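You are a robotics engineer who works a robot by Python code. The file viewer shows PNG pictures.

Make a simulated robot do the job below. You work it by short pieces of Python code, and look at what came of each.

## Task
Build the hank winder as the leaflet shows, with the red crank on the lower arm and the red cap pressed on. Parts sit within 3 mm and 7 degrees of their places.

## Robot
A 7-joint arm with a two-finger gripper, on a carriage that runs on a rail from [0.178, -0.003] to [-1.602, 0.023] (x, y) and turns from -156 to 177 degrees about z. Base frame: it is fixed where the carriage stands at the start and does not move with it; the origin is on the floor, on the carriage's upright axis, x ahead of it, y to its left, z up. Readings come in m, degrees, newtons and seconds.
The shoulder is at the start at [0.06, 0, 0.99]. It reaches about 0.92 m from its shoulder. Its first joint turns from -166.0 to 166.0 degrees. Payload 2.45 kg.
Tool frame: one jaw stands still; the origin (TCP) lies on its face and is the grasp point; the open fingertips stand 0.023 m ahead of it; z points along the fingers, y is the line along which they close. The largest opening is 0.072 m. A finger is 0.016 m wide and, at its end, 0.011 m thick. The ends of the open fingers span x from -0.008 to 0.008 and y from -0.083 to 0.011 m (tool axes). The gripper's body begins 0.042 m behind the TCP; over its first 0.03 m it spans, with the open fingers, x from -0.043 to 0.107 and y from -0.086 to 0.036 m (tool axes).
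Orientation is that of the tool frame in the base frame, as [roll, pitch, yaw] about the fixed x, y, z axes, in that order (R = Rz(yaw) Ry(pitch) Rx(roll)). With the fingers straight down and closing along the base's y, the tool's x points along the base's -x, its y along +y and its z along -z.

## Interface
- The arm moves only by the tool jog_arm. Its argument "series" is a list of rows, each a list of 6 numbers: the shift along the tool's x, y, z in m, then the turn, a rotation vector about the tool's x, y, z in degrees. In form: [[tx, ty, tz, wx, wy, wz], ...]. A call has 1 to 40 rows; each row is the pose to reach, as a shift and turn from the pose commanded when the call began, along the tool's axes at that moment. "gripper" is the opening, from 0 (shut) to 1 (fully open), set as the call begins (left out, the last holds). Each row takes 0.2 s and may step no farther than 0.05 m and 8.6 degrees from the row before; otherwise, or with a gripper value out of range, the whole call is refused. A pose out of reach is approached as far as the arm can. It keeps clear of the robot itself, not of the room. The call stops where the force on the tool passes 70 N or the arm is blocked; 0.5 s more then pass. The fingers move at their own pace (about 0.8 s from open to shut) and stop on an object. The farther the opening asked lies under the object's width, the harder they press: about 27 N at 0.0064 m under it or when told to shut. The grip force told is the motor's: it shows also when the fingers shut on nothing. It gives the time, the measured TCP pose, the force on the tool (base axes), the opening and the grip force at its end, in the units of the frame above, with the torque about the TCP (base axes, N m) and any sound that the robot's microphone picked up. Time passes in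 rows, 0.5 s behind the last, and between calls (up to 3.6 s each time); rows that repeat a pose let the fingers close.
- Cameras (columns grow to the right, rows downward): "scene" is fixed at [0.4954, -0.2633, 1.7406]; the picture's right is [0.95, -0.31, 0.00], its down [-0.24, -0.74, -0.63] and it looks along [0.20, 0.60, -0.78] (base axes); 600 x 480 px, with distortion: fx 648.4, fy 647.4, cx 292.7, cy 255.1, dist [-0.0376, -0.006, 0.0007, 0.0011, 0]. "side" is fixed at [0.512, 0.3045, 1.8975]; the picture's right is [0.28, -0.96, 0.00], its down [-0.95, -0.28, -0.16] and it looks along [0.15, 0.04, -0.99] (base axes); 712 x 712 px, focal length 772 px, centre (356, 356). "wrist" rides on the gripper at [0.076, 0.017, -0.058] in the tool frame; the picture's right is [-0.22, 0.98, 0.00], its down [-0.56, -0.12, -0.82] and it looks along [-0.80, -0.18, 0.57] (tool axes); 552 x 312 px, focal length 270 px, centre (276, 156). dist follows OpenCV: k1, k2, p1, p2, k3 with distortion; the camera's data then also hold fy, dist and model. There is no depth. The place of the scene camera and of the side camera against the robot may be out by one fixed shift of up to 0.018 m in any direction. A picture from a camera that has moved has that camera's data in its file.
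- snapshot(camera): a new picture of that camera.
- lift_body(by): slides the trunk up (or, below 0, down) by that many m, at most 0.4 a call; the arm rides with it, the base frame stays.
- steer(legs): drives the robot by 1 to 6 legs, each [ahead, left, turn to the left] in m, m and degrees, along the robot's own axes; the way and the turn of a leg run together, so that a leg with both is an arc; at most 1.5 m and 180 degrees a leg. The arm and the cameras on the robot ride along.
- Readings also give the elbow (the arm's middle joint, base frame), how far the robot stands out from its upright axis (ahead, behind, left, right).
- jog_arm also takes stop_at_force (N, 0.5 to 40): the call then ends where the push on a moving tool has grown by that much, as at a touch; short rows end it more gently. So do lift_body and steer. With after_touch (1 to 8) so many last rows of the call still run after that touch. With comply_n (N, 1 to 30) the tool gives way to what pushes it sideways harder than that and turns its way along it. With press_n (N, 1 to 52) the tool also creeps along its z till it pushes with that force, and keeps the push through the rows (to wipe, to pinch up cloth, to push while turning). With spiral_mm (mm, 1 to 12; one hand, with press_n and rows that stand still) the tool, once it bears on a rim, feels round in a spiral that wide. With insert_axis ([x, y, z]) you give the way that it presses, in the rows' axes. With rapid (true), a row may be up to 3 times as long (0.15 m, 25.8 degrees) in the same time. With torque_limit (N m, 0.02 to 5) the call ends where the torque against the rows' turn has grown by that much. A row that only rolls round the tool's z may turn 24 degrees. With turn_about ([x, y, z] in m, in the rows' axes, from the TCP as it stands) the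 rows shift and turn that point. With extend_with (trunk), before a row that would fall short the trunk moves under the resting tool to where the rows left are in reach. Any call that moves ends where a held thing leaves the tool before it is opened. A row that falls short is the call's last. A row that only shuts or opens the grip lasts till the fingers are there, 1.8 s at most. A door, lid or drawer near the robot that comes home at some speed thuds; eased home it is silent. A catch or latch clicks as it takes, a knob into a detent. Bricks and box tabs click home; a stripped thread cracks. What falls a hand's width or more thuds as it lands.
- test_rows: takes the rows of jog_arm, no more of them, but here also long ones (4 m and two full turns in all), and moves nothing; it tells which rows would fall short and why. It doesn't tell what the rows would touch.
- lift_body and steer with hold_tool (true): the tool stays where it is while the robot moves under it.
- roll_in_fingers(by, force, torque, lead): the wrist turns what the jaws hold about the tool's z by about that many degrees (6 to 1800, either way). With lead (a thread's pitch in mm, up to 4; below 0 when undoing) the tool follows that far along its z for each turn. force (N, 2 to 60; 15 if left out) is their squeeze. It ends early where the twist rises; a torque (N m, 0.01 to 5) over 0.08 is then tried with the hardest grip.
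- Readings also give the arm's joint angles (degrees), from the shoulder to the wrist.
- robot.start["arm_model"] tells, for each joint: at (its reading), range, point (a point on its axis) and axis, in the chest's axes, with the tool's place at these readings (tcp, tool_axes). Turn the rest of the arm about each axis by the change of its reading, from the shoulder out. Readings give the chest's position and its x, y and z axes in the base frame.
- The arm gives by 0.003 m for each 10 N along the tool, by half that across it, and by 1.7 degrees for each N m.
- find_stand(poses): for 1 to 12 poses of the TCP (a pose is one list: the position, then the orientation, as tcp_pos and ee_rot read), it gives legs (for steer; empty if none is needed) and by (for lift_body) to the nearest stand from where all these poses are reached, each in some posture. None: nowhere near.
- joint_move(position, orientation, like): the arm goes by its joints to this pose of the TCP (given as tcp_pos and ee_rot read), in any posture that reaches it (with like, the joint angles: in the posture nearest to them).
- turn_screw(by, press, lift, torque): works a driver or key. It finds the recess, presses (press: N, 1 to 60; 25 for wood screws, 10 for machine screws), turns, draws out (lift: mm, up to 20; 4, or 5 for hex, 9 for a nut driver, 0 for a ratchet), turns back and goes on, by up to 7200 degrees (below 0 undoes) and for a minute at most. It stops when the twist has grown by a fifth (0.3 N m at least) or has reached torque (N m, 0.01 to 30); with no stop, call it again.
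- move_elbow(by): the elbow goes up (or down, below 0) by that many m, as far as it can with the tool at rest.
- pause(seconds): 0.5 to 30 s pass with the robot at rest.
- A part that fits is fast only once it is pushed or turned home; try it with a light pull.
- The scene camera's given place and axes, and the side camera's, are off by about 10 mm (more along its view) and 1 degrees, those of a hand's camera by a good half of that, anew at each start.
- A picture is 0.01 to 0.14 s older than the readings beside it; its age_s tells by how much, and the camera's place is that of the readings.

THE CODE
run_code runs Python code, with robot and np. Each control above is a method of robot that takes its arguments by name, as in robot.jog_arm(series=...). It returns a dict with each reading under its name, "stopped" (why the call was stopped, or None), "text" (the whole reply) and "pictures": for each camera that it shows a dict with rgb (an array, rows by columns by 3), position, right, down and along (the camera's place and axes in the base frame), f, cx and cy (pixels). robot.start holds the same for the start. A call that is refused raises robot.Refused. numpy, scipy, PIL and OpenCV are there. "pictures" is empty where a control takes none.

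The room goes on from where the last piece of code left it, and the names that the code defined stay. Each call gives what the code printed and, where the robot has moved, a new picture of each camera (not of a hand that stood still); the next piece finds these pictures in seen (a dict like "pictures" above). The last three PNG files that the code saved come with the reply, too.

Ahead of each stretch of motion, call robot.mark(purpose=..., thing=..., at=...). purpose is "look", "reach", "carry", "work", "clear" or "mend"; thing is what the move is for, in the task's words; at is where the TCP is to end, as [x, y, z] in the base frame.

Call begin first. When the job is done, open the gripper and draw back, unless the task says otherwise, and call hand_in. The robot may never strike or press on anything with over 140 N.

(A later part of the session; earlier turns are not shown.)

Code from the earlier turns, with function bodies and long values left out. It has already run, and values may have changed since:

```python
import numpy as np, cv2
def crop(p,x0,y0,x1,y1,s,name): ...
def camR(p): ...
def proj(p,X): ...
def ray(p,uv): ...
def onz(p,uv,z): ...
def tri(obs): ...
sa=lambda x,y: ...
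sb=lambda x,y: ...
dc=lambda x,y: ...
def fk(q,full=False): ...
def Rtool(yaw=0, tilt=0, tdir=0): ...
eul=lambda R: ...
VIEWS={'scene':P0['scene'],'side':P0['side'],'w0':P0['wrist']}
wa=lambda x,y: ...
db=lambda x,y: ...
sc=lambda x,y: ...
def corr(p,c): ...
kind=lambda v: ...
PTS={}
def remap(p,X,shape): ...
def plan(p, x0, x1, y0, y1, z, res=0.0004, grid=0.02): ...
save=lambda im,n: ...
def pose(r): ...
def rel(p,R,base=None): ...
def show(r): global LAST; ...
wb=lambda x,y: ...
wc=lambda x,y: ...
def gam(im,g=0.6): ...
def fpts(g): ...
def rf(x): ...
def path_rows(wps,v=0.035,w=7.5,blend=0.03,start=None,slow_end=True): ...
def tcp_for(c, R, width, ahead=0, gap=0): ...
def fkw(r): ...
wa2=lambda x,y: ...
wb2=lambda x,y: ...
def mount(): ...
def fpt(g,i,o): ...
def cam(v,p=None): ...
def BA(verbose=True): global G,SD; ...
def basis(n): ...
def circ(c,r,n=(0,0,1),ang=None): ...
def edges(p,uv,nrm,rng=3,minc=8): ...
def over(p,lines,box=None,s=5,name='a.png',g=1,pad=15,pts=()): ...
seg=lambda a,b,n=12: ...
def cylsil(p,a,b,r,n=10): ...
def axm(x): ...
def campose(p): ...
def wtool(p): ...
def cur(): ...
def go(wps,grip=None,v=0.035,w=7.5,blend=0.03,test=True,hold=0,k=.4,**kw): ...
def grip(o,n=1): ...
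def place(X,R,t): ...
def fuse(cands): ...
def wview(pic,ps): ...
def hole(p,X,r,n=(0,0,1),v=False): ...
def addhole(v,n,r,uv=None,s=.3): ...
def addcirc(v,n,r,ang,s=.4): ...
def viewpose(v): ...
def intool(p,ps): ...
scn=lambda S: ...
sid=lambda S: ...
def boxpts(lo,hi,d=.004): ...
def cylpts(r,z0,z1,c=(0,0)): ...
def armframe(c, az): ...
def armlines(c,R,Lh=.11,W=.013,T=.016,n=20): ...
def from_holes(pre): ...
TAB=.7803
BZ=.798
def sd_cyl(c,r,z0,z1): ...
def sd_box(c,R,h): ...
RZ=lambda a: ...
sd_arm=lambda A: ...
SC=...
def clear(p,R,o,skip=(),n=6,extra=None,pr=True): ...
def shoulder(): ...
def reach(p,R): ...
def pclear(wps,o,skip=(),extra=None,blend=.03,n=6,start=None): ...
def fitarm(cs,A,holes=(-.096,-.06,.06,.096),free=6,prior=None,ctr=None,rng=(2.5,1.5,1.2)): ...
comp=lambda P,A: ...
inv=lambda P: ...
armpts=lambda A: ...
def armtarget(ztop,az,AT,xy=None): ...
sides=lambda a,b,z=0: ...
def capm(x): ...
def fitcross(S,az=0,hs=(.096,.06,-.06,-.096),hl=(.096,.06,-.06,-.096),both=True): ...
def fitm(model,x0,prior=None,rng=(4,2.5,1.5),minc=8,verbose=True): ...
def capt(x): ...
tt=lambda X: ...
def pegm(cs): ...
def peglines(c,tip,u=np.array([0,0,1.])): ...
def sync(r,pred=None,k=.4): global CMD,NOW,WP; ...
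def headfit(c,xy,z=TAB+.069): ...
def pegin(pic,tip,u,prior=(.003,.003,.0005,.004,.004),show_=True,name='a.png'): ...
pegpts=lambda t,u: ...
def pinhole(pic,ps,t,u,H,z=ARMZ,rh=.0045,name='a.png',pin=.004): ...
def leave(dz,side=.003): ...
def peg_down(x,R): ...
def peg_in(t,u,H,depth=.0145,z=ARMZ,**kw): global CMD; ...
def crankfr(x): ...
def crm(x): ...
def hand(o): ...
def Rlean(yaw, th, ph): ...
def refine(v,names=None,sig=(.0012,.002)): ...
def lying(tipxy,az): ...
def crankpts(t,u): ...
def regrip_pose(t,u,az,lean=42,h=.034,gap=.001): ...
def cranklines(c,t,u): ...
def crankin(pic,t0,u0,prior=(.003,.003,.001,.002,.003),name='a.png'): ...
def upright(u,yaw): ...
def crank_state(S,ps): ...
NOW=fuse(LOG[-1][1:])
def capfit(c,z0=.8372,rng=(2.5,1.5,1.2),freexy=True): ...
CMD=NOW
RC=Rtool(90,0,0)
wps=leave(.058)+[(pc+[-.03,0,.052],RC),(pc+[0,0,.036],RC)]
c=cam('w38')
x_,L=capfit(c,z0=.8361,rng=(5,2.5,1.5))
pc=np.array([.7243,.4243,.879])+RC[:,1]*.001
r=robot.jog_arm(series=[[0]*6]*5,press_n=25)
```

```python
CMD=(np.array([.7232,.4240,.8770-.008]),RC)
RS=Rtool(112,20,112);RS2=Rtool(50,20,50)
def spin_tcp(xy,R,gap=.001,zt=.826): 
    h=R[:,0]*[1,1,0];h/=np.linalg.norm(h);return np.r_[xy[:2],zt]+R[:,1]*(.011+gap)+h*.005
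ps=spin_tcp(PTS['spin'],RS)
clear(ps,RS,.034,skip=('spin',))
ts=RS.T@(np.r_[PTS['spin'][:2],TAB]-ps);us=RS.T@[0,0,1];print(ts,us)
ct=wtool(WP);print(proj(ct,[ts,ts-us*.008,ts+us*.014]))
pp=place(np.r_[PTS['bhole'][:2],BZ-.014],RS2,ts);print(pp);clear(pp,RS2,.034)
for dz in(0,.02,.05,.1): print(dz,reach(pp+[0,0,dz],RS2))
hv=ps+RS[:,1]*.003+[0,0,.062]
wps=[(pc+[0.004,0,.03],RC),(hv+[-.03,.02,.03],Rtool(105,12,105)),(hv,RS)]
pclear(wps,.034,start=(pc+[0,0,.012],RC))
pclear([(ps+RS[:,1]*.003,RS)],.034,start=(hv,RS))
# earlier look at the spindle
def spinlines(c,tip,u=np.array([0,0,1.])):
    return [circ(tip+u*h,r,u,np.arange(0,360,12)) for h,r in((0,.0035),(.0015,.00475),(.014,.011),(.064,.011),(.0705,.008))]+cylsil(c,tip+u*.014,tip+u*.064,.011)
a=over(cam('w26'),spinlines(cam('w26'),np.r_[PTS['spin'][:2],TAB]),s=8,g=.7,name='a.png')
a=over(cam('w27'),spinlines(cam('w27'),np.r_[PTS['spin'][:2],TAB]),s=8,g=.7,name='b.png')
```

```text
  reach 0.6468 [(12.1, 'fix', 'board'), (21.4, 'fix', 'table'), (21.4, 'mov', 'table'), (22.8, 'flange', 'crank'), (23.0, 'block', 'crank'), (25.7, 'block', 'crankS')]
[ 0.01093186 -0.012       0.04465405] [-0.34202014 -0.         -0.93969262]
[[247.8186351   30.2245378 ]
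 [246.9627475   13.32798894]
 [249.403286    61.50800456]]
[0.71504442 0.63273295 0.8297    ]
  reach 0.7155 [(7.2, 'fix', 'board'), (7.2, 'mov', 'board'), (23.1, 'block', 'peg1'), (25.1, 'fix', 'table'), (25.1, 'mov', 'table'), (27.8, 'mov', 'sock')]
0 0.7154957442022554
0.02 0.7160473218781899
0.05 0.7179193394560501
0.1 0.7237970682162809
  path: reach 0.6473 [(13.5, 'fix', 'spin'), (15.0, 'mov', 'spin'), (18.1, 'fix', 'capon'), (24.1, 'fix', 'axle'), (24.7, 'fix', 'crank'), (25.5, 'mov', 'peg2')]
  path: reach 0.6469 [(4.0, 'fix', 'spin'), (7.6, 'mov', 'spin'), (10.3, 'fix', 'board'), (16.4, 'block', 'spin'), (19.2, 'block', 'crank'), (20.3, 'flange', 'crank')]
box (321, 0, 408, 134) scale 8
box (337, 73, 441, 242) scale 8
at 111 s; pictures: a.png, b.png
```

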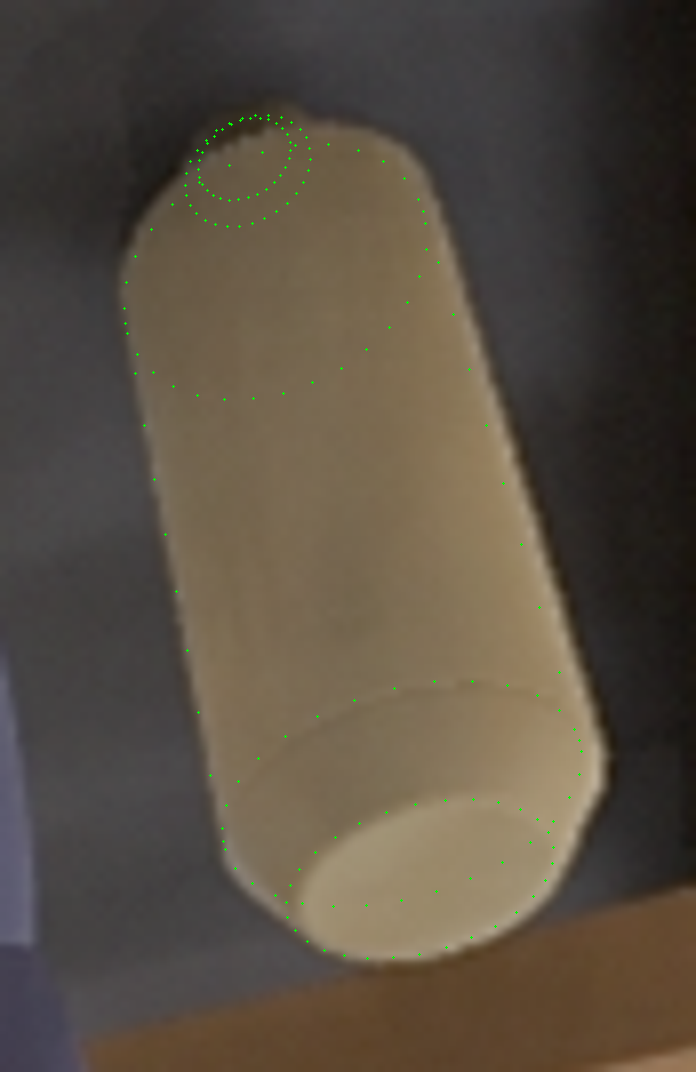

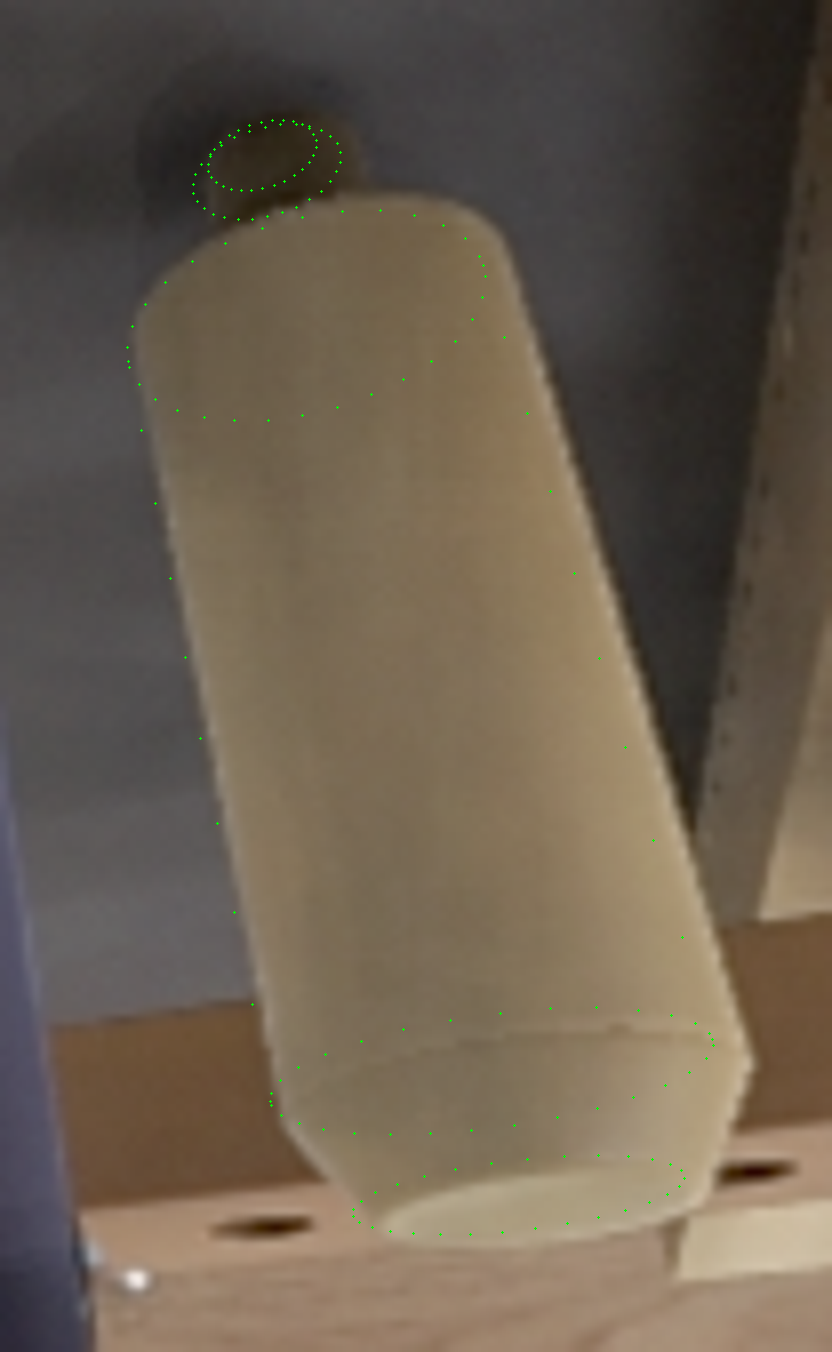

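```python
robot.mark(purpose='clear',thing='red cap',at=(pc+[0,0,.012]).tolist())
r=go([(pc+[0,0,.012],RC)],k=1)
robot.mark(purpose='reach',thing='spindle',at=ps.tolist())
r=go([(pc+[0.008,-.002,.032],RC),(hv+[-.03,.02,.03],Rtool(105,12,105)),(hv,RS)],grip=.034,blend=.02)
S39={k:None for k in()};VIEWS['w39']=wview(WP,NOW);c=cam('w39')
def spinm(c,tip,r,u=np.array([0,0,1.]),h1=.064,ht=.0705,rt=.0075,top=True):
    a_,b_,_=basis(u);d=c['position']-tip;an=np.degrees(np.arctan2(d@b_,d@a_))
    o=[(c,l) for l in cylsil(c,tip+u*.018,tip+u*(h1-.003),r,14)]+[(c,circ(tip+u*.014,r,u,an+np.r_[-80:-30:7,35:85:7]))]
    if top:o+=[(c,circ(tip+u*ht,rt,u,an+np.r_[0:360:12]))]
    return o
cs=[cam('w26'),cam('w27'),c]
f=lambda x:spinm(cs[0],np.r_[x[0:2],TAB],x[6],ht=x[7],rt=x[8])+spinm(cs[1],np.r_[x[2:4],TAB],x[6],ht=x[7],rt=x[8])+spinm(cs[2],np.r_[x[4:6],TAB],x[6],ht=x[7],rt=x[8])
s0=PTS['spin'][:2];xs=fitm(f,[*s0,*s0,*s0,.011,.0705,.0075],prior=[.002]*6+[.0005,.001,.001],rng=(6,3,1.5),minc=5)
over(c,spinlines(c,np.r_[xs[4:6],TAB]),s=8,g=.7)
```

```text
{'t': 112.6, 'stopped': 'stopped in row 3: the held thing left the tool; the commanded pose is now the measured one', 'tcp_pos': [0.7216, 0.4265, 0.8849], 'ee_rot': [-179.6, -0.1, -90.0], 'force': [0.1, 0.1, -0.3], 'ft_torque': [0.04, 0.01, -0.04], 'opening': 0.0022, 'grip_force': 0.1, 'joint angles': [-13.2, 53.2, -19.4, 71.2, -0.9, 68.5, -81.9]}
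  > joints allow a turn about the tool's z of: [330.0, -120.0]
  > stopped in row 3: the held thing left the tool; the commanded pose is now the measured one
  now [0.7216 0.4259 0.8851] to target mm [-1.7  1.6 -5.9]
{'t': 114.3, 'stopped': None, 'tcp_pos': [0.7909, 0.3467, 0.8883], 'ee_rot': [179.9, 19.9, -68.0], 'force': [0.6, -0.3, 1.6], 'ft_torque': [-0.04, 0.0, -0.03], 'opening': 0.034, 'grip_force': 0.1, 'joint angles': [11.3, 53.6, -0.8, 68.7, 4.8, 70.0, -120.5]}
  > joints allow a turn about the tool's z of: [360.0, -80.0]
  now [0.7908 0.3458 0.8885] err mm [1.  0.6 0.7] deg [-0.1   0.07 -0.05] spread [0.2 2.2 0.7]
fit [0.8014 0.3549 0.801  0.3551 0.8008 0.3548 0.0115 0.0715 0.008 ] n [14, 14, 16, 27, 14, 14, 16, 27, 4, 4, 0, 26] med 0.26
box (200, 0, 289, 75) scale 8
at 114 s; pictures: scene, wrist, side, a.png
```

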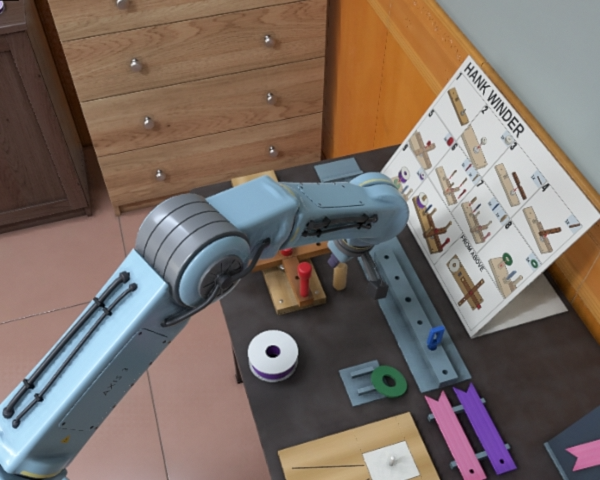

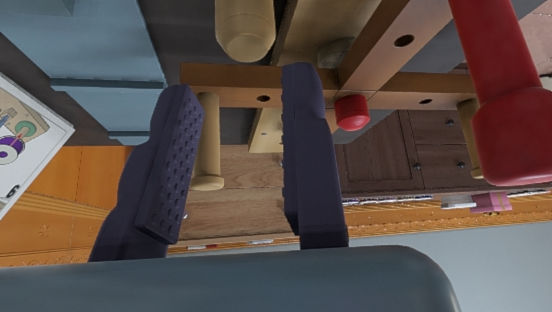

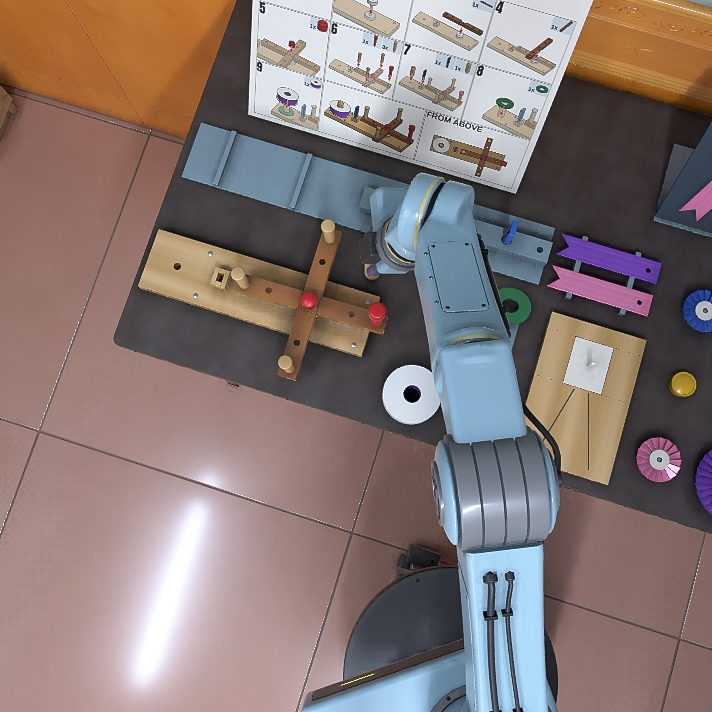

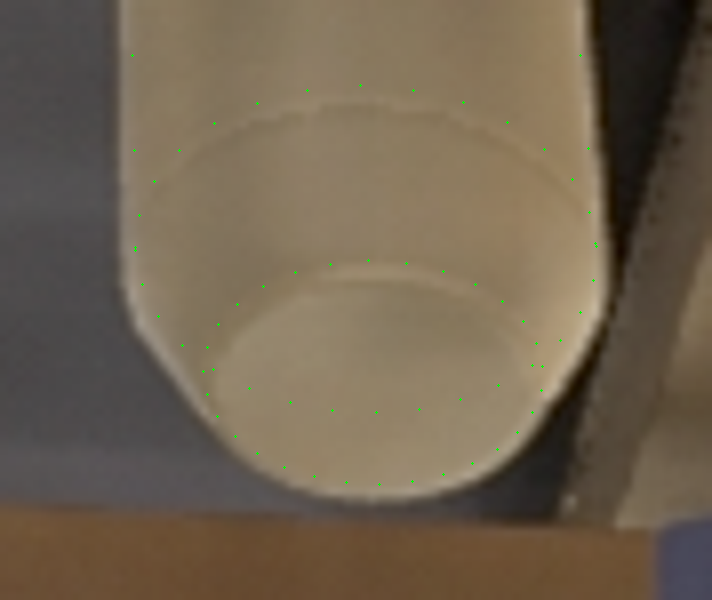

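```python
SPR=.0115
xy=xs[4:6]
def spin_tcp(xy,R,gap=.001,zt=.8265): 
    h=R[:,0]*[1,1,0];h/=np.linalg.norm(h);return np.r_[xy[:2],zt]+R[:,1]*(SPR+gap)+h*.005
ps=spin_tcp(xy,RS)
r=go([(ps+RS[:,1]*.003+[0,0,.04],RS),(ps+RS[:,1]*.003+[0,0,.003],RS),(ps,RS)],v=.016,blend=.002)
def spinlines(c,tip,u=np.array([0,0,1.])):
    return [circ(tip+u*h,r,u,np.arange(0,360,12)) for h,r in((0,.0037),(.0015,.005),(.014,SPR),(.065,SPR),(.0715,.008))]+cylsil(c,tip+u*.014,tip+u*.065,SPR)
def spinin(pic,tip,u,prior=(.003,.003,.001,.0002,.002),name='a.png'):
    ct=wtool(pic);a,b,_=basis(u)
    def fr(x): uu=u+a*x[3]*10+b*x[4]*10;uu/=np.linalg.norm(uu);h=tip+u*.04+a*x[0]+b*x[1]+u*x[2];return h-uu*.04,uu
    def m(x):
        t,uu=fr(x);d=ct['position']-t;aa,bb,_=basis(uu);an=np.degrees(np.arctan2(d@bb,d@aa))
        sil=cylsil(ct,t+uu*.016,t+uu*.062,SPR,20);sil.sort(key=lambda s:s[0,1])
        return [(ct,sil[0][:8]),(ct,sil[1][:3]),(ct,circ(t+uu*.014,SPR,uu,an+np.r_[-80:81:6])),(ct,circ(t+uu*.065,SPR,uu,an+np.r_[-50:51:8])),(ct,circ(t+uu*.0715,.008,uu,an+np.r_[-60:61:8]))]
    x=fitm(m,np.zeros(5),prior=prior,rng=(5,3,1.5),minc=4);t,uu=fr(x)
    over(ct,spinlines(ct,t,uu),box=(170,0,330,260),s=4.5,g=.6,name=name);return t,uu
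ti=inv(NOW);t0=ti[0]+ti[1]@np.r_[xy,TAB];t,u=spinin(WP,t0,ti[1][:,2],prior=(.003,.003,.001,.0001,.0001));print(t0,t,u)
```

```text
{'t': 115.8, 'stopped': None, 'tcp_pos': [0.7924, 0.3456, 0.826], 'ee_rot': [179.8, 19.9, -68.2], 'force': [-0.1, 0.4, -0.8], 'ft_torque': [0.02, -0.02, 0.02], 'opening': 0.034, 'grip_force': 0.1, 'joint angles': [11.5, 58.9, -0.6, 69.6, 8.4, 63.3, -121.1]}
  > joints allow a turn about the tool's z of: [360.0, -80.0]
  now [0.7923 0.3455 0.8256] err mm [ 1.4  0.  -1.2] deg [-0.16  0.17 -0.17] spread [1.2 0.8 1.7]
fit [ 0.0005  0.0001  0.0003  0.     -0.    ] n [8, 3, 27, 0, 16] med 0.23
box (170, 0, 330, 260) scale 4.5
[ 0.01031739 -0.01152043  0.04445931] [ 0.01071645 -0.01160015  0.04401935] [-0.34096999  0.00294598 -0.94006956]
at 116 s; pictures: scene, wrist, side, a.png
```

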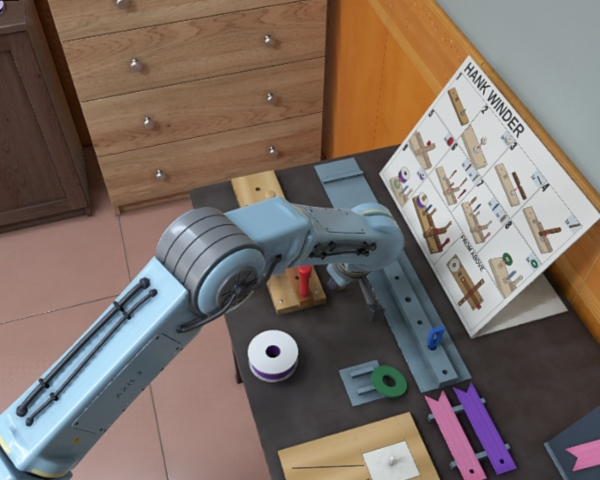

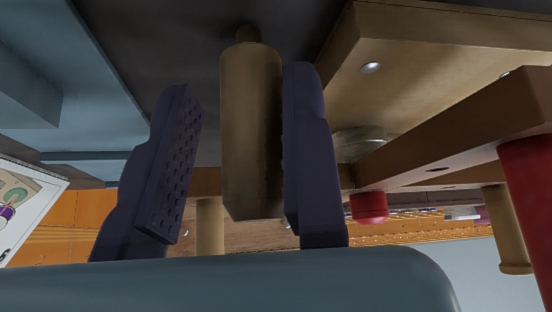

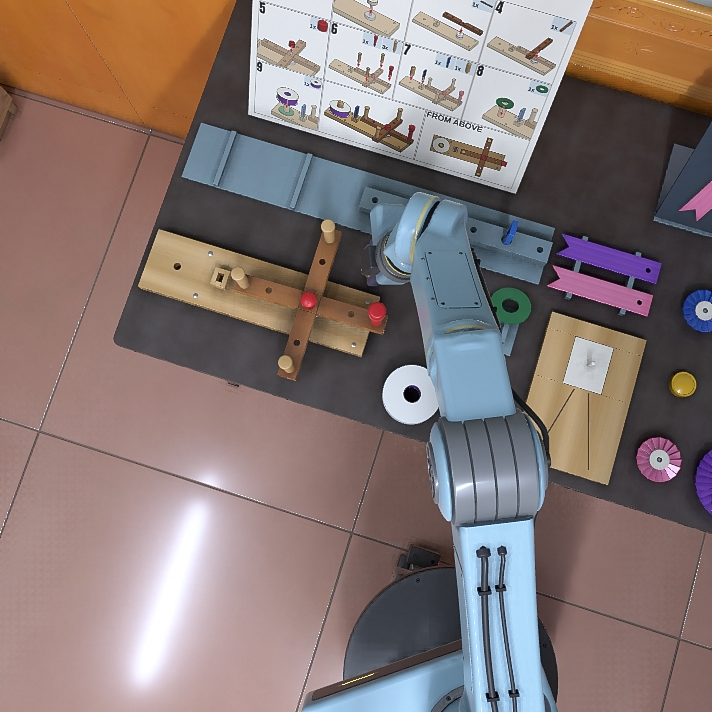

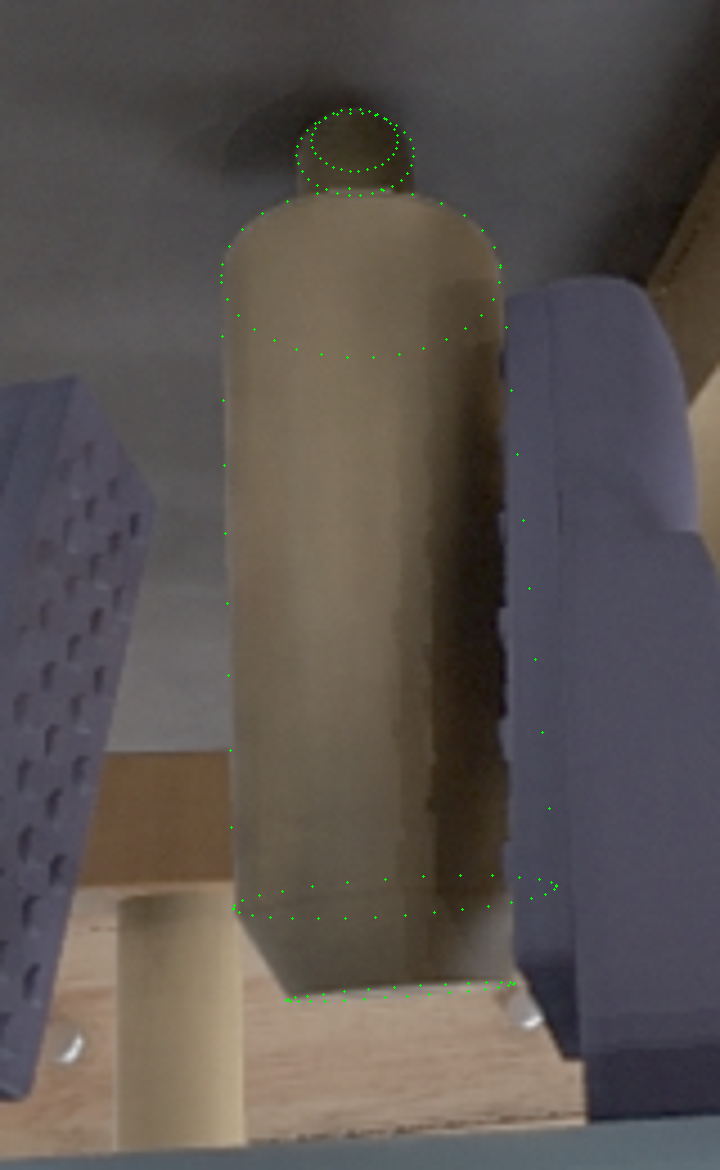

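```python
grip(.012)
t,u=spinin(WP,t+[0,.0005,0],u,prior=(.001,.002,.0005,.0003,.001));print(t,u)
SC.pop('spin')
spts=lambda t,u:np.vstack([circ(t+u*h,r,u,np.arange(0,360,30)) for h,r in[(0,.004),(.005,.005),(.01,.005)]+[(h,.0115) for h in np.arange(.014,.066,.006)]+[(.0715,.008)]])
HB=PTS['bhole'].copy();print(HB)
ph=place([*HB[:2],BZ+.008],RS2,t);p0=NOW[0]
wps=[(p0+[0,0,.02],RS),(p0+[-.003,0,.09],RS),(np.array([.775,.43,.955]),Rtool(92,20,92)),(np.array([.755,.55,.94]),Rtool(62,20,62)),(ph+[0,0,.035],RS2),(ph,RS2)]
pclear(wps,.022,skip=(('held','table'),),extra=spts(t,u),blend=.03,n=9)
print(len(path_rows(wps,.035,7.5,.03)))
```

```text
{'t': 116.6, 'stopped': None, 'tcp_pos': [0.7923, 0.3456, 0.826], 'ee_rot': [179.8, 19.9, -68.2], 'force': [-0.1, -0.1, 0.1], 'ft_torque': [-0.02, -0.01, -0.02], 'opening': 0.0212, 'grip_force': 25.7, 'joint angles': [11.5, 58.9, -0.6, 69.6, 8.4, 63.2, -121.1]}
  > mean force: [-0.15, 0.13, 0.03]
  > joints allow a turn about the tool's z of: [360.0, -80.0]
  now [0.7923 0.3455 0.8256] err mm [ 0.9  0.  -0.7] deg [-0.1   0.07 -0.09] spread [1.  0.8 1.8]
fit [-0.0001 -0.0003  0.0005 -0.      0.0004] n [7, 1, 27, 1, 16] med 0.28
box (170, 0, 330, 260) scale 4.5
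[ 0.01044894 -0.01062169  0.04356084] [-0.34125121 -0.00064517 -0.93997191]
[0.72745089 0.62884972 0.79777265]
  path: reach 0.7157 [(7.8, 'held', 'board'), (14.8, 'fix', 'board'), (20.8, 'block', 'crank'), (21.7, 'held', 'peg2'), (22.1, 'flange', 'crank'), (24.5, 'block', 'crankS'), (25.0, 'mov', 'peg2'), (25.7, 'mov', 'table'), (25.8, 'fix', 'table')]
15
at 117 s; pictures: scene, wrist, side, a.png
```

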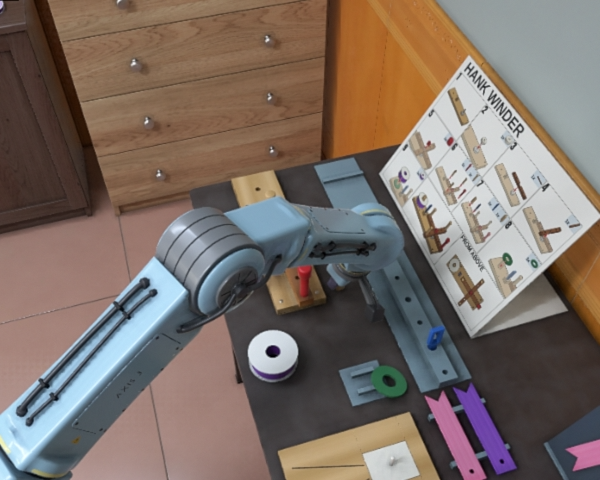

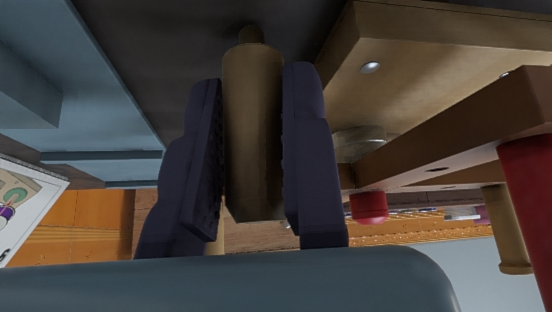

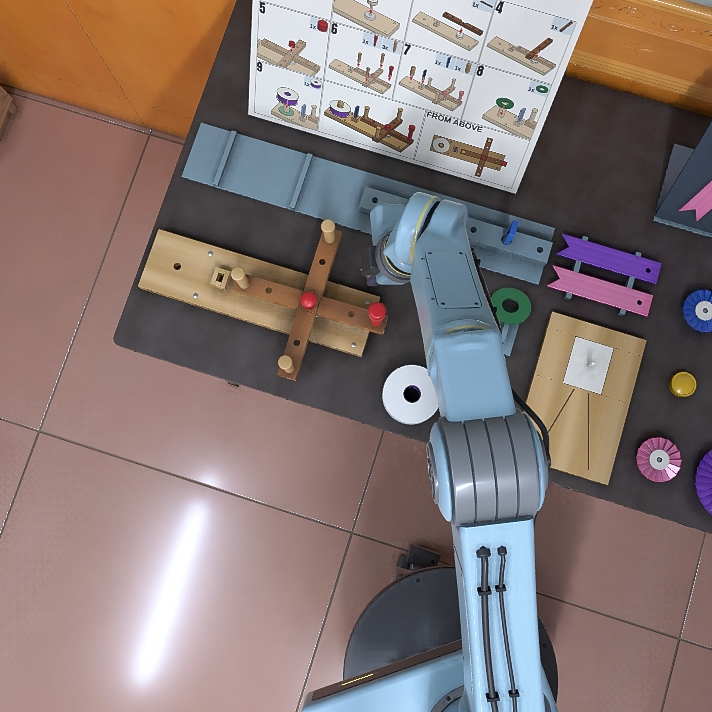

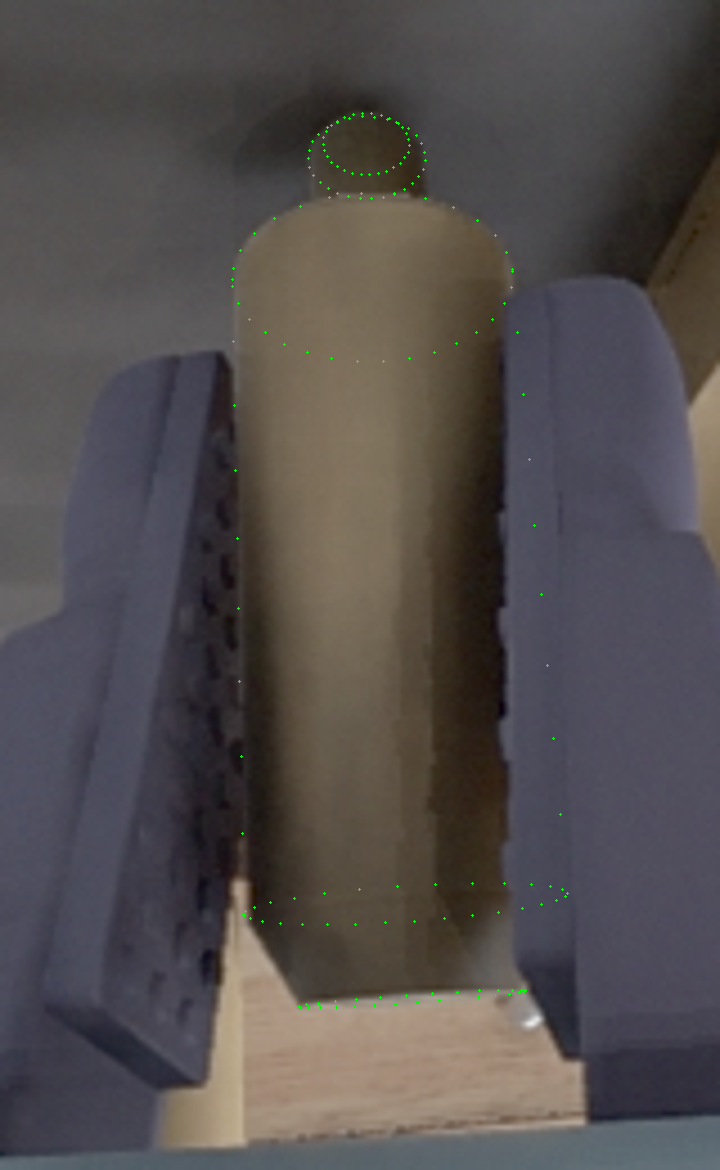

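```python
robot.mark(purpose='carry',thing='spindle',at=(ph-[0,0,.022]).tolist())
r=go(wps,blend=.03)
def pinhole2(pic,ps,t,u,H,z=BZ,rh=.0053,name='a.png'):
    ct=wtool(pic);ti=inv(ps);n=ti[1][:,2];a,b,_=basis(u)
    fr=lambda x:t+a*x[0]+b*x[1]
    def m(x):
        tt=fr(x);d=ct['position']-tt;an=np.degrees(np.arctan2(d@b,d@a))
        return [(ct,circ(tt+u*.0015,.005,u,an+np.r_[-85:-30:8,35:90:8])),(ct,circ(tt+u*.014,SPR,u,an+np.r_[-85:-30:5,35:88:5]))]
    t2=fr(fitm(m,[0,0],prior=[.002,.002],rng=(3,2,1.2),minc=5))
    Ht=ti[0]+ti[1]@np.r_[H[:2],z];ha,hb,_=basis(n);d=ct['position']-Ht;an=np.degrees(np.arctan2(d@hb,d@ha))
    x=fitm(lambda x:[(ct,circ(Ht+ha*x[0]+hb*x[1],rh,n,an+np.r_[-115:116:10]))],[0,0],prior=[.003,.003],rng=(6,3,1.2),minc=6);Ht=Ht+ha*x[0]+hb*x[1]
    q=proj(ct,Ht)[0];over(ct,spinlines(ct,t2,u)+[circ(Ht,rh,n,np.arange(0,360,10))],box=(int(q[0])-45,0,int(q[0])+45,80),s=11,g=.7,name=name)
    tw=ps[0]+ps[1]@t2;hw=ps[0]+ps[1]@Ht;print('tip',tw.round(4),'hole',hw.round(4),'tip moved in hand',((t2-t)*1e3).round(1));return t2,hw-tw
t2,d=pinhole2(WP,NOW,t,u,HB);print(d);VIEWS['w40']=wview(WP,NOW)
```

```text
{'t': 120.2, 'stopped': None, 'tcp_pos': [0.7165, 0.6321, 0.8517], 'ee_rot': [179.8, 20.0, -129.8], 'force': [0.0, 0.4, -0.6], 'ft_torque': [0.01, 0.03, 0.02], 'opening': 0.0212, 'grip_force': 25.4, 'joint angles': [-23.0, 72.2, -26.8, 38.4, 13.6, 62.8, -27.7]}
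  > joints allow a turn about the tool's z of: [210.0, -160.0]
  now [0.7166 0.6318 0.8508] err mm [0.7 0.  0.5] deg [0.07 0.11 0.2 ] spread [0.4 0.5 1.3]
fit [-0.0022  0.0005] n [8, 22] med 0.16
fit [ 0.0008 -0.0008] n [18] med 0.43
box (207, 0, 297, 80) scale 11
tip [0.7297 0.6303 0.8062] hole [0.7263 0.6288 0.798 ] tip moved in hand [-2.  -0.5  0.7]
[-0.00341547 -0.00154216 -0.00823895]
at 120 s; pictures: scene, wrist, side, a.png
```

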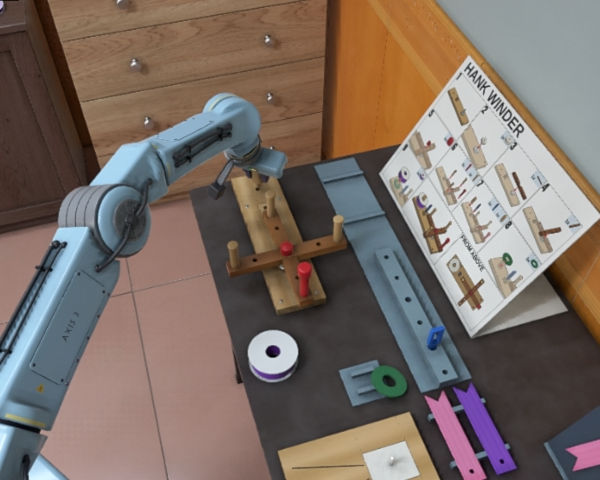

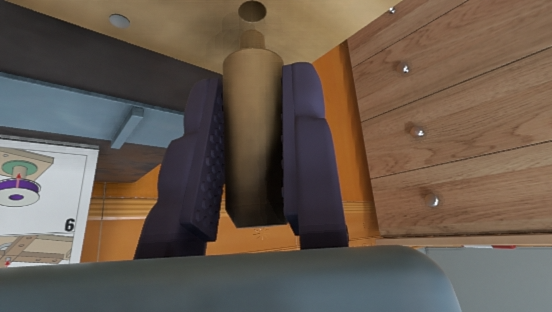

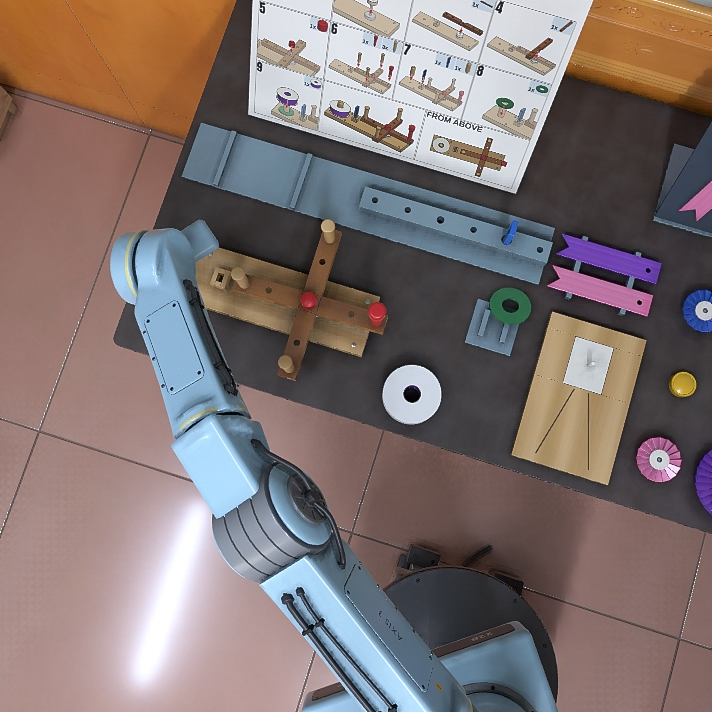

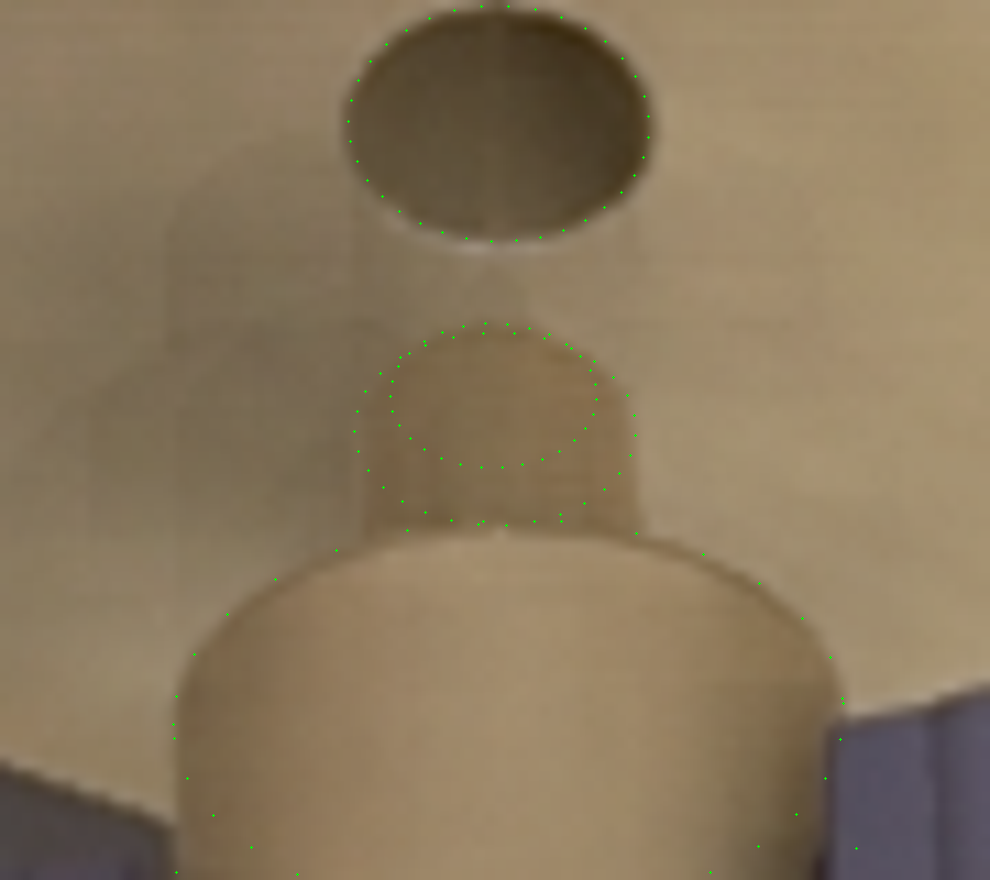

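```python
t,u=spinin(WP,t,u,prior=(.002,.001,.003,.002,.0005),name='b.png');print(t,u,NOW[1]@u)
t2,d=pinhole2(WP,NOW,t,u,HB,rh=.0055);print(d)
```

```text
fit [-0.0012  0.0001  0.0013 -0.0015  0.0001] n [7, 0, 27, 2, 16] med 0.46
box (170, 0, 330, 260) scale 4.5
[ 0.00940173 -0.01069841  0.04256065] [-0.35512592 -0.00198477 -0.93481637] [0.01188933 0.00859726 0.99989236]
fit [0.0002 0.    ] n [7, 22] med 0.65
fit [ 0.0006 -0.0008] n [18] med 0.2
box (207, 0, 297, 80) scale 11
tip [0.7283 0.6292 0.8075] hole [0.7265 0.6289 0.798 ] tip moved in hand [ 0.2 -0.  -0.1]
[-0.00183028 -0.00029689 -0.00953923]
at 120 s; pictures: b.png, a.png
```

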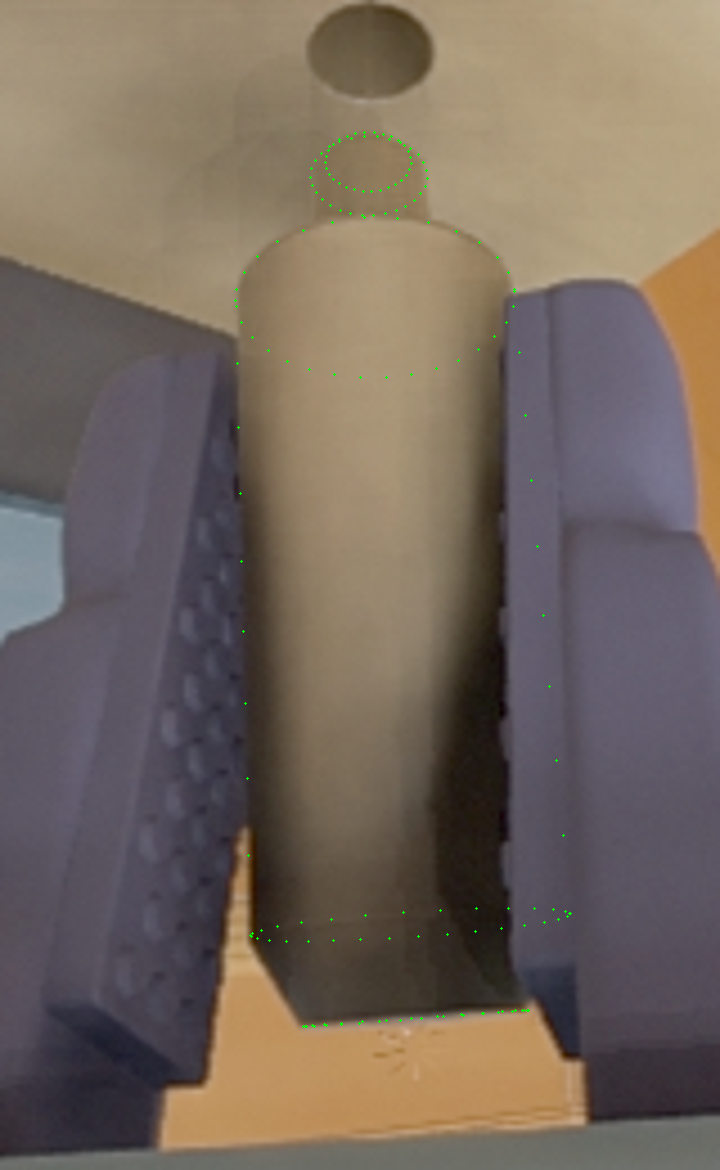

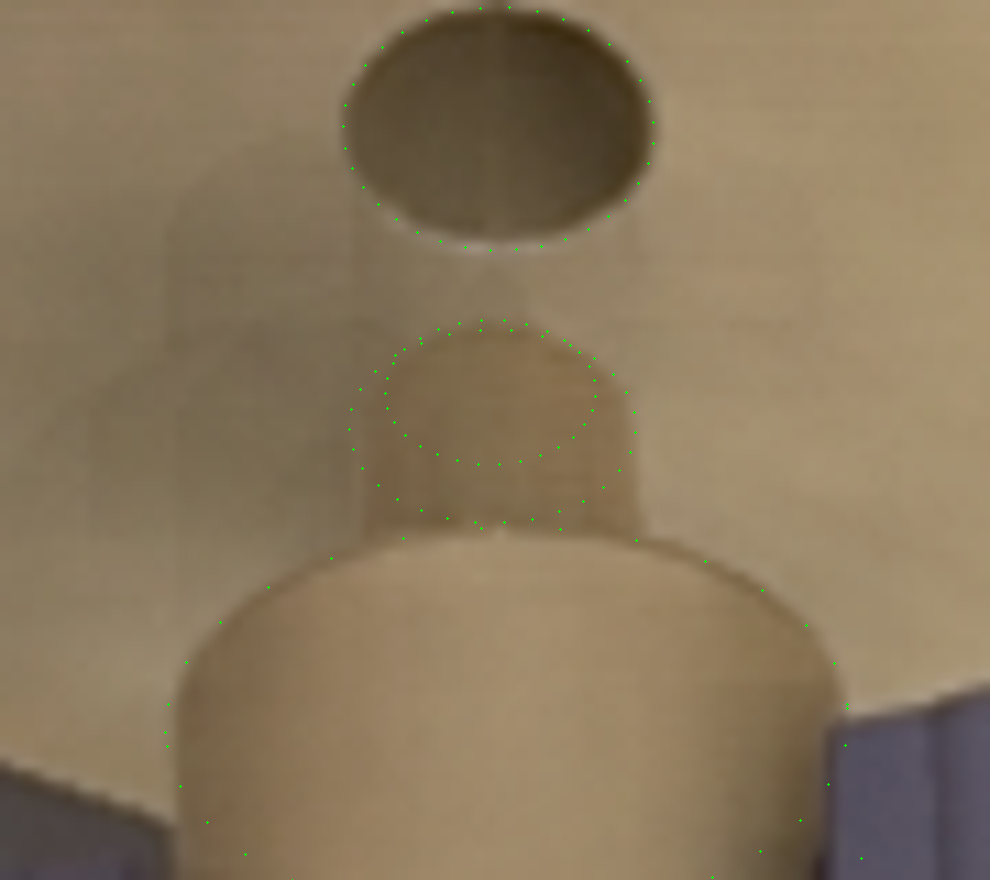

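```python
def spinin(pic,tip,u,prior=(.004,.001,.004,.004,.0005),name='a.png'):
    ct=wtool(pic);a,b,_=basis(u)
    def fr(x): uu=u+a*x[3]*10+b*x[4]*10;uu/=np.linalg.norm(uu);h=tip+u*.04+a*x[0]+b*x[1]+u*x[2];return h-uu*.04,uu
    def m(x):
        t,uu=fr(x);d=ct['position']-t;aa,bb,_=basis(uu);an=np.degrees(np.arctan2(d@bb,d@aa))
        sil=cylsil(ct,t+uu*.015,t+uu*.064,SPR,40);sil.sort(key=lambda s:s[0,1])
        ps_=cylsil(ct,t+uu*.002,t+uu*.006,.005,5)
        return [(ct,sil[0][:6]),(ct,sil[0][-5:]),(ct,sil[1][:2]),(ct,circ(t+uu*.014,SPR,uu,an+np.r_[-82:83:4])),(ct,circ(t+uu*.0715,.008,uu,an+np.r_[-60:61:8])),(ct,ps_[0]),(ct,ps_[1])]
    x=fitm(m,np.zeros(5),prior=prior,rng=(3,2,1.5,1.2),minc=4);t,uu=fr(x)
    over(ct,spinlines(ct,t,uu),box=(200,0,310,240),s=5,g=.6,name=name);return t,uu
for i in range(2): t,u=spinin(WP,t,u,name='b.png');print(t,u,NOW[1]@u)
t2,d=pinhole2(WP,NOW,t,u,HB,rh=.0055);print(d)
```

```text
fit [0.     0.     0.     0.0002 0.0001] n [6, 5, 0, 41, 16, 3, 5] med 0.52
box (200, 0, 310, 240) scale 5
[ 0.00935528 -0.01067116  0.04257465] [-0.35312011 -0.00313647 -0.93557274] [0.01139987 0.00621363 0.99991571]
fit [-0.      0.     -0.     -0.0001  0.0001] n [6, 5, 0, 41, 16, 3, 5] med 0.5
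box (200, 0, 310, 240) scale 5
[ 0.0093822  -0.01066146  0.04257543] [-0.35442783 -0.00371334 -0.935076  ] [0.01273906 0.00691777 0.99989492]
fit [0.0002 0.    ] n [7, 22] med 0.63
fit [ 0.0006 -0.0008] n [18] med 0.2
box (207, 0, 297, 80) scale 11
tip [0.7283 0.6293 0.8075] hole [0.7265 0.6289 0.798 ] tip moved in hand [ 0.2 -0.  -0.1]
[-0.0018284  -0.00033885 -0.00953172]
at 120 s; pictures: b.png, a.png
```

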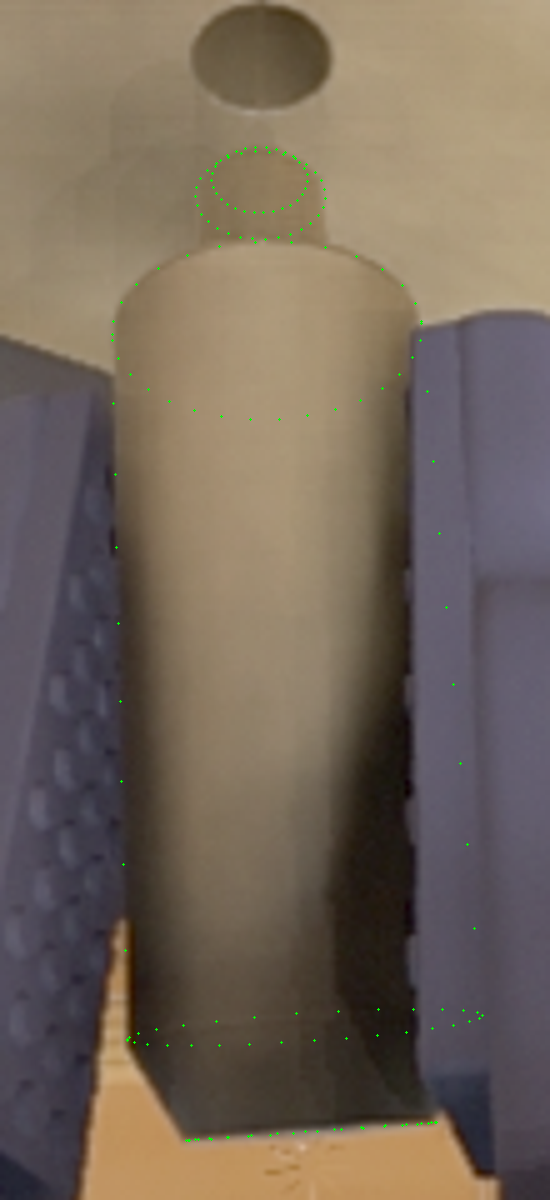

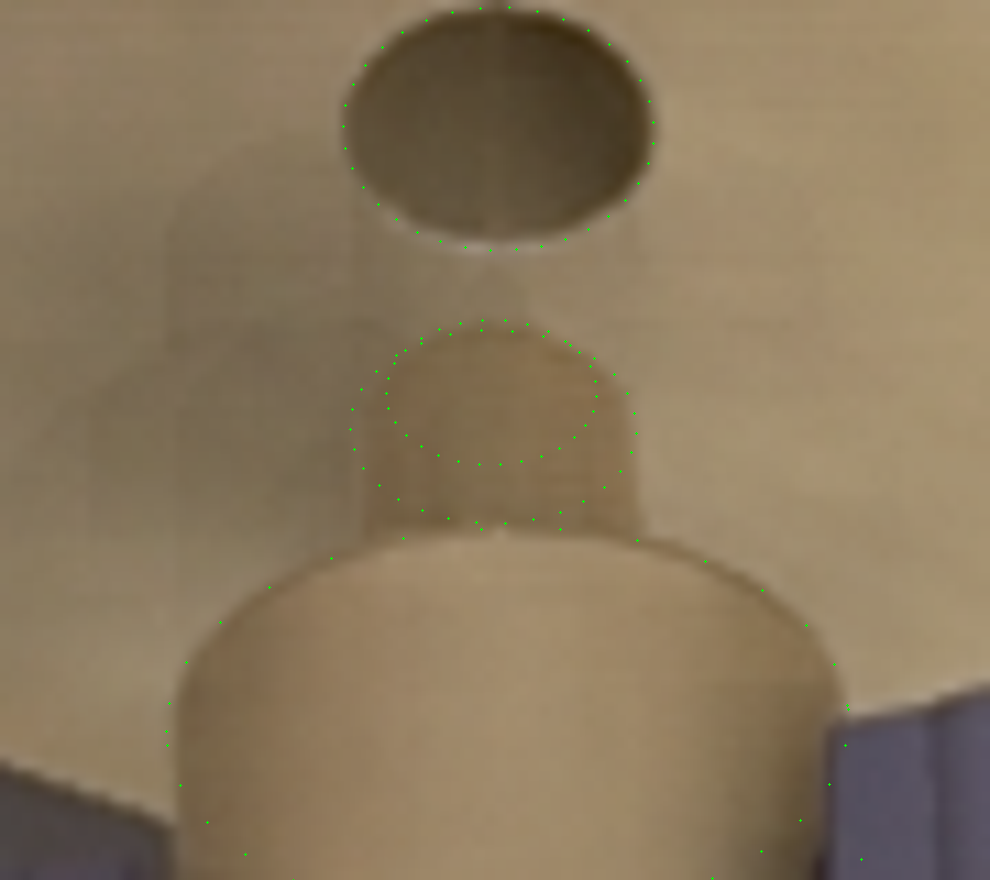

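```python
t=t2;H2=NOW[0]+NOW[1]@t+d
CMD=NOW;p0,R0=CMD
r=go([(p0+[d[0]*.9,d[1]*.9,d[2]+.003],R0)],v=.005,k=1)
t,u=spinin(WP,t,u,name='b.png');print(t,u)
t,d=pinhole2(WP,NOW,t,u,H2,rh=.0055);print(d)
if np.hypot(*d[:2])<.0012:
    CMD=NOW;p0,R0=CMD
    r=go([(p0+[d[0]*.7,d[1]*.7,-.0015],R0),(p0+[d[0]*.7,d[1]*.7,d[2]-.015],R0)],v=.004,blend=.0005,stop_at_force=4)
    t,u=spinin(WP,t,u,name='b.png');print('tip',NOW[0]+NOW[1]@t)
```

```text
{'t': 121.2, 'stopped': None, 'tcp_pos': [0.7148, 0.6318, 0.8453], 'ee_rot': [179.8, 19.9, -129.9], 'force': [0.2, -0.2, -0.8], 'ft_torque': [0.01, 0.03, 0.02], 'opening': 0.0212, 'grip_force': 25.5, 'joint angles': [-23.3, 72.2, -26.5, 39.4, 13.9, 61.6, -27.5]}
  > joints allow a turn about the tool's z of: [210.0, -160.0]
  now [0.7145 0.632  0.8451] err mm [-0.8  0.7  1. ] deg [-0.02  0.1   0.07] spread [1.4 1.2 0.5]
fit [-0.     -0.0001  0.0001  0.0013 -0.0003] n [6, 5, 0, 37, 16, 3, 4] med 0.51
box (200, 0, 310, 240) scale 5
[ 0.0090032  -0.01070557  0.04261966] [-0.34237603 -0.00024178 -0.93956298]
fit [0.0007 0.    ] n [12, 19] med 0.38
fit [-0.0002  0.    ] n [24] med 0.25
box (204, 0, 294, 80) scale 11
tip [0.7261 0.6293 0.802 ] hole [0.7266 0.629  0.798 ] tip moved in hand [ 0.7 -0.  -0.2]
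[ 0.00055537 -0.00029665 -0.00395582]
{'t': 122.7, 'stopped': None, 'tcp_pos': [0.7146, 0.6324, 0.8266], 'ee_rot': [179.9, 20.0, -129.8], 'force': [0.3, -0.4, 3.0], 'ft_torque': [-0.06, -0.05, 0.05], 'opening': 0.0212, 'grip_force': 25.2, 'joint angles': [-23.2, 73.4, -26.0, 39.9, 14.6, 59.4, -27.1]}
  > joints allow a turn about the tool's z of: [210.0, -160.0]
  now [0.7148 0.6319 0.8269] err mm [-0.1  0.2  0.9] deg [ 0.02 -0.14  0.04] spread [0.4 1.  0.7]
fit [ 0.0002 -0.0003  0.0001  0.0007 -0.0005] n [6, 5, 0, 38, 16, 1, 1] med 0.35
box (200, 0, 310, 240) scale 5
tip [0.72645276 0.62939781 0.78379949]
at 123 s; pictures: scene, wrist, side, a.png, b.png
```

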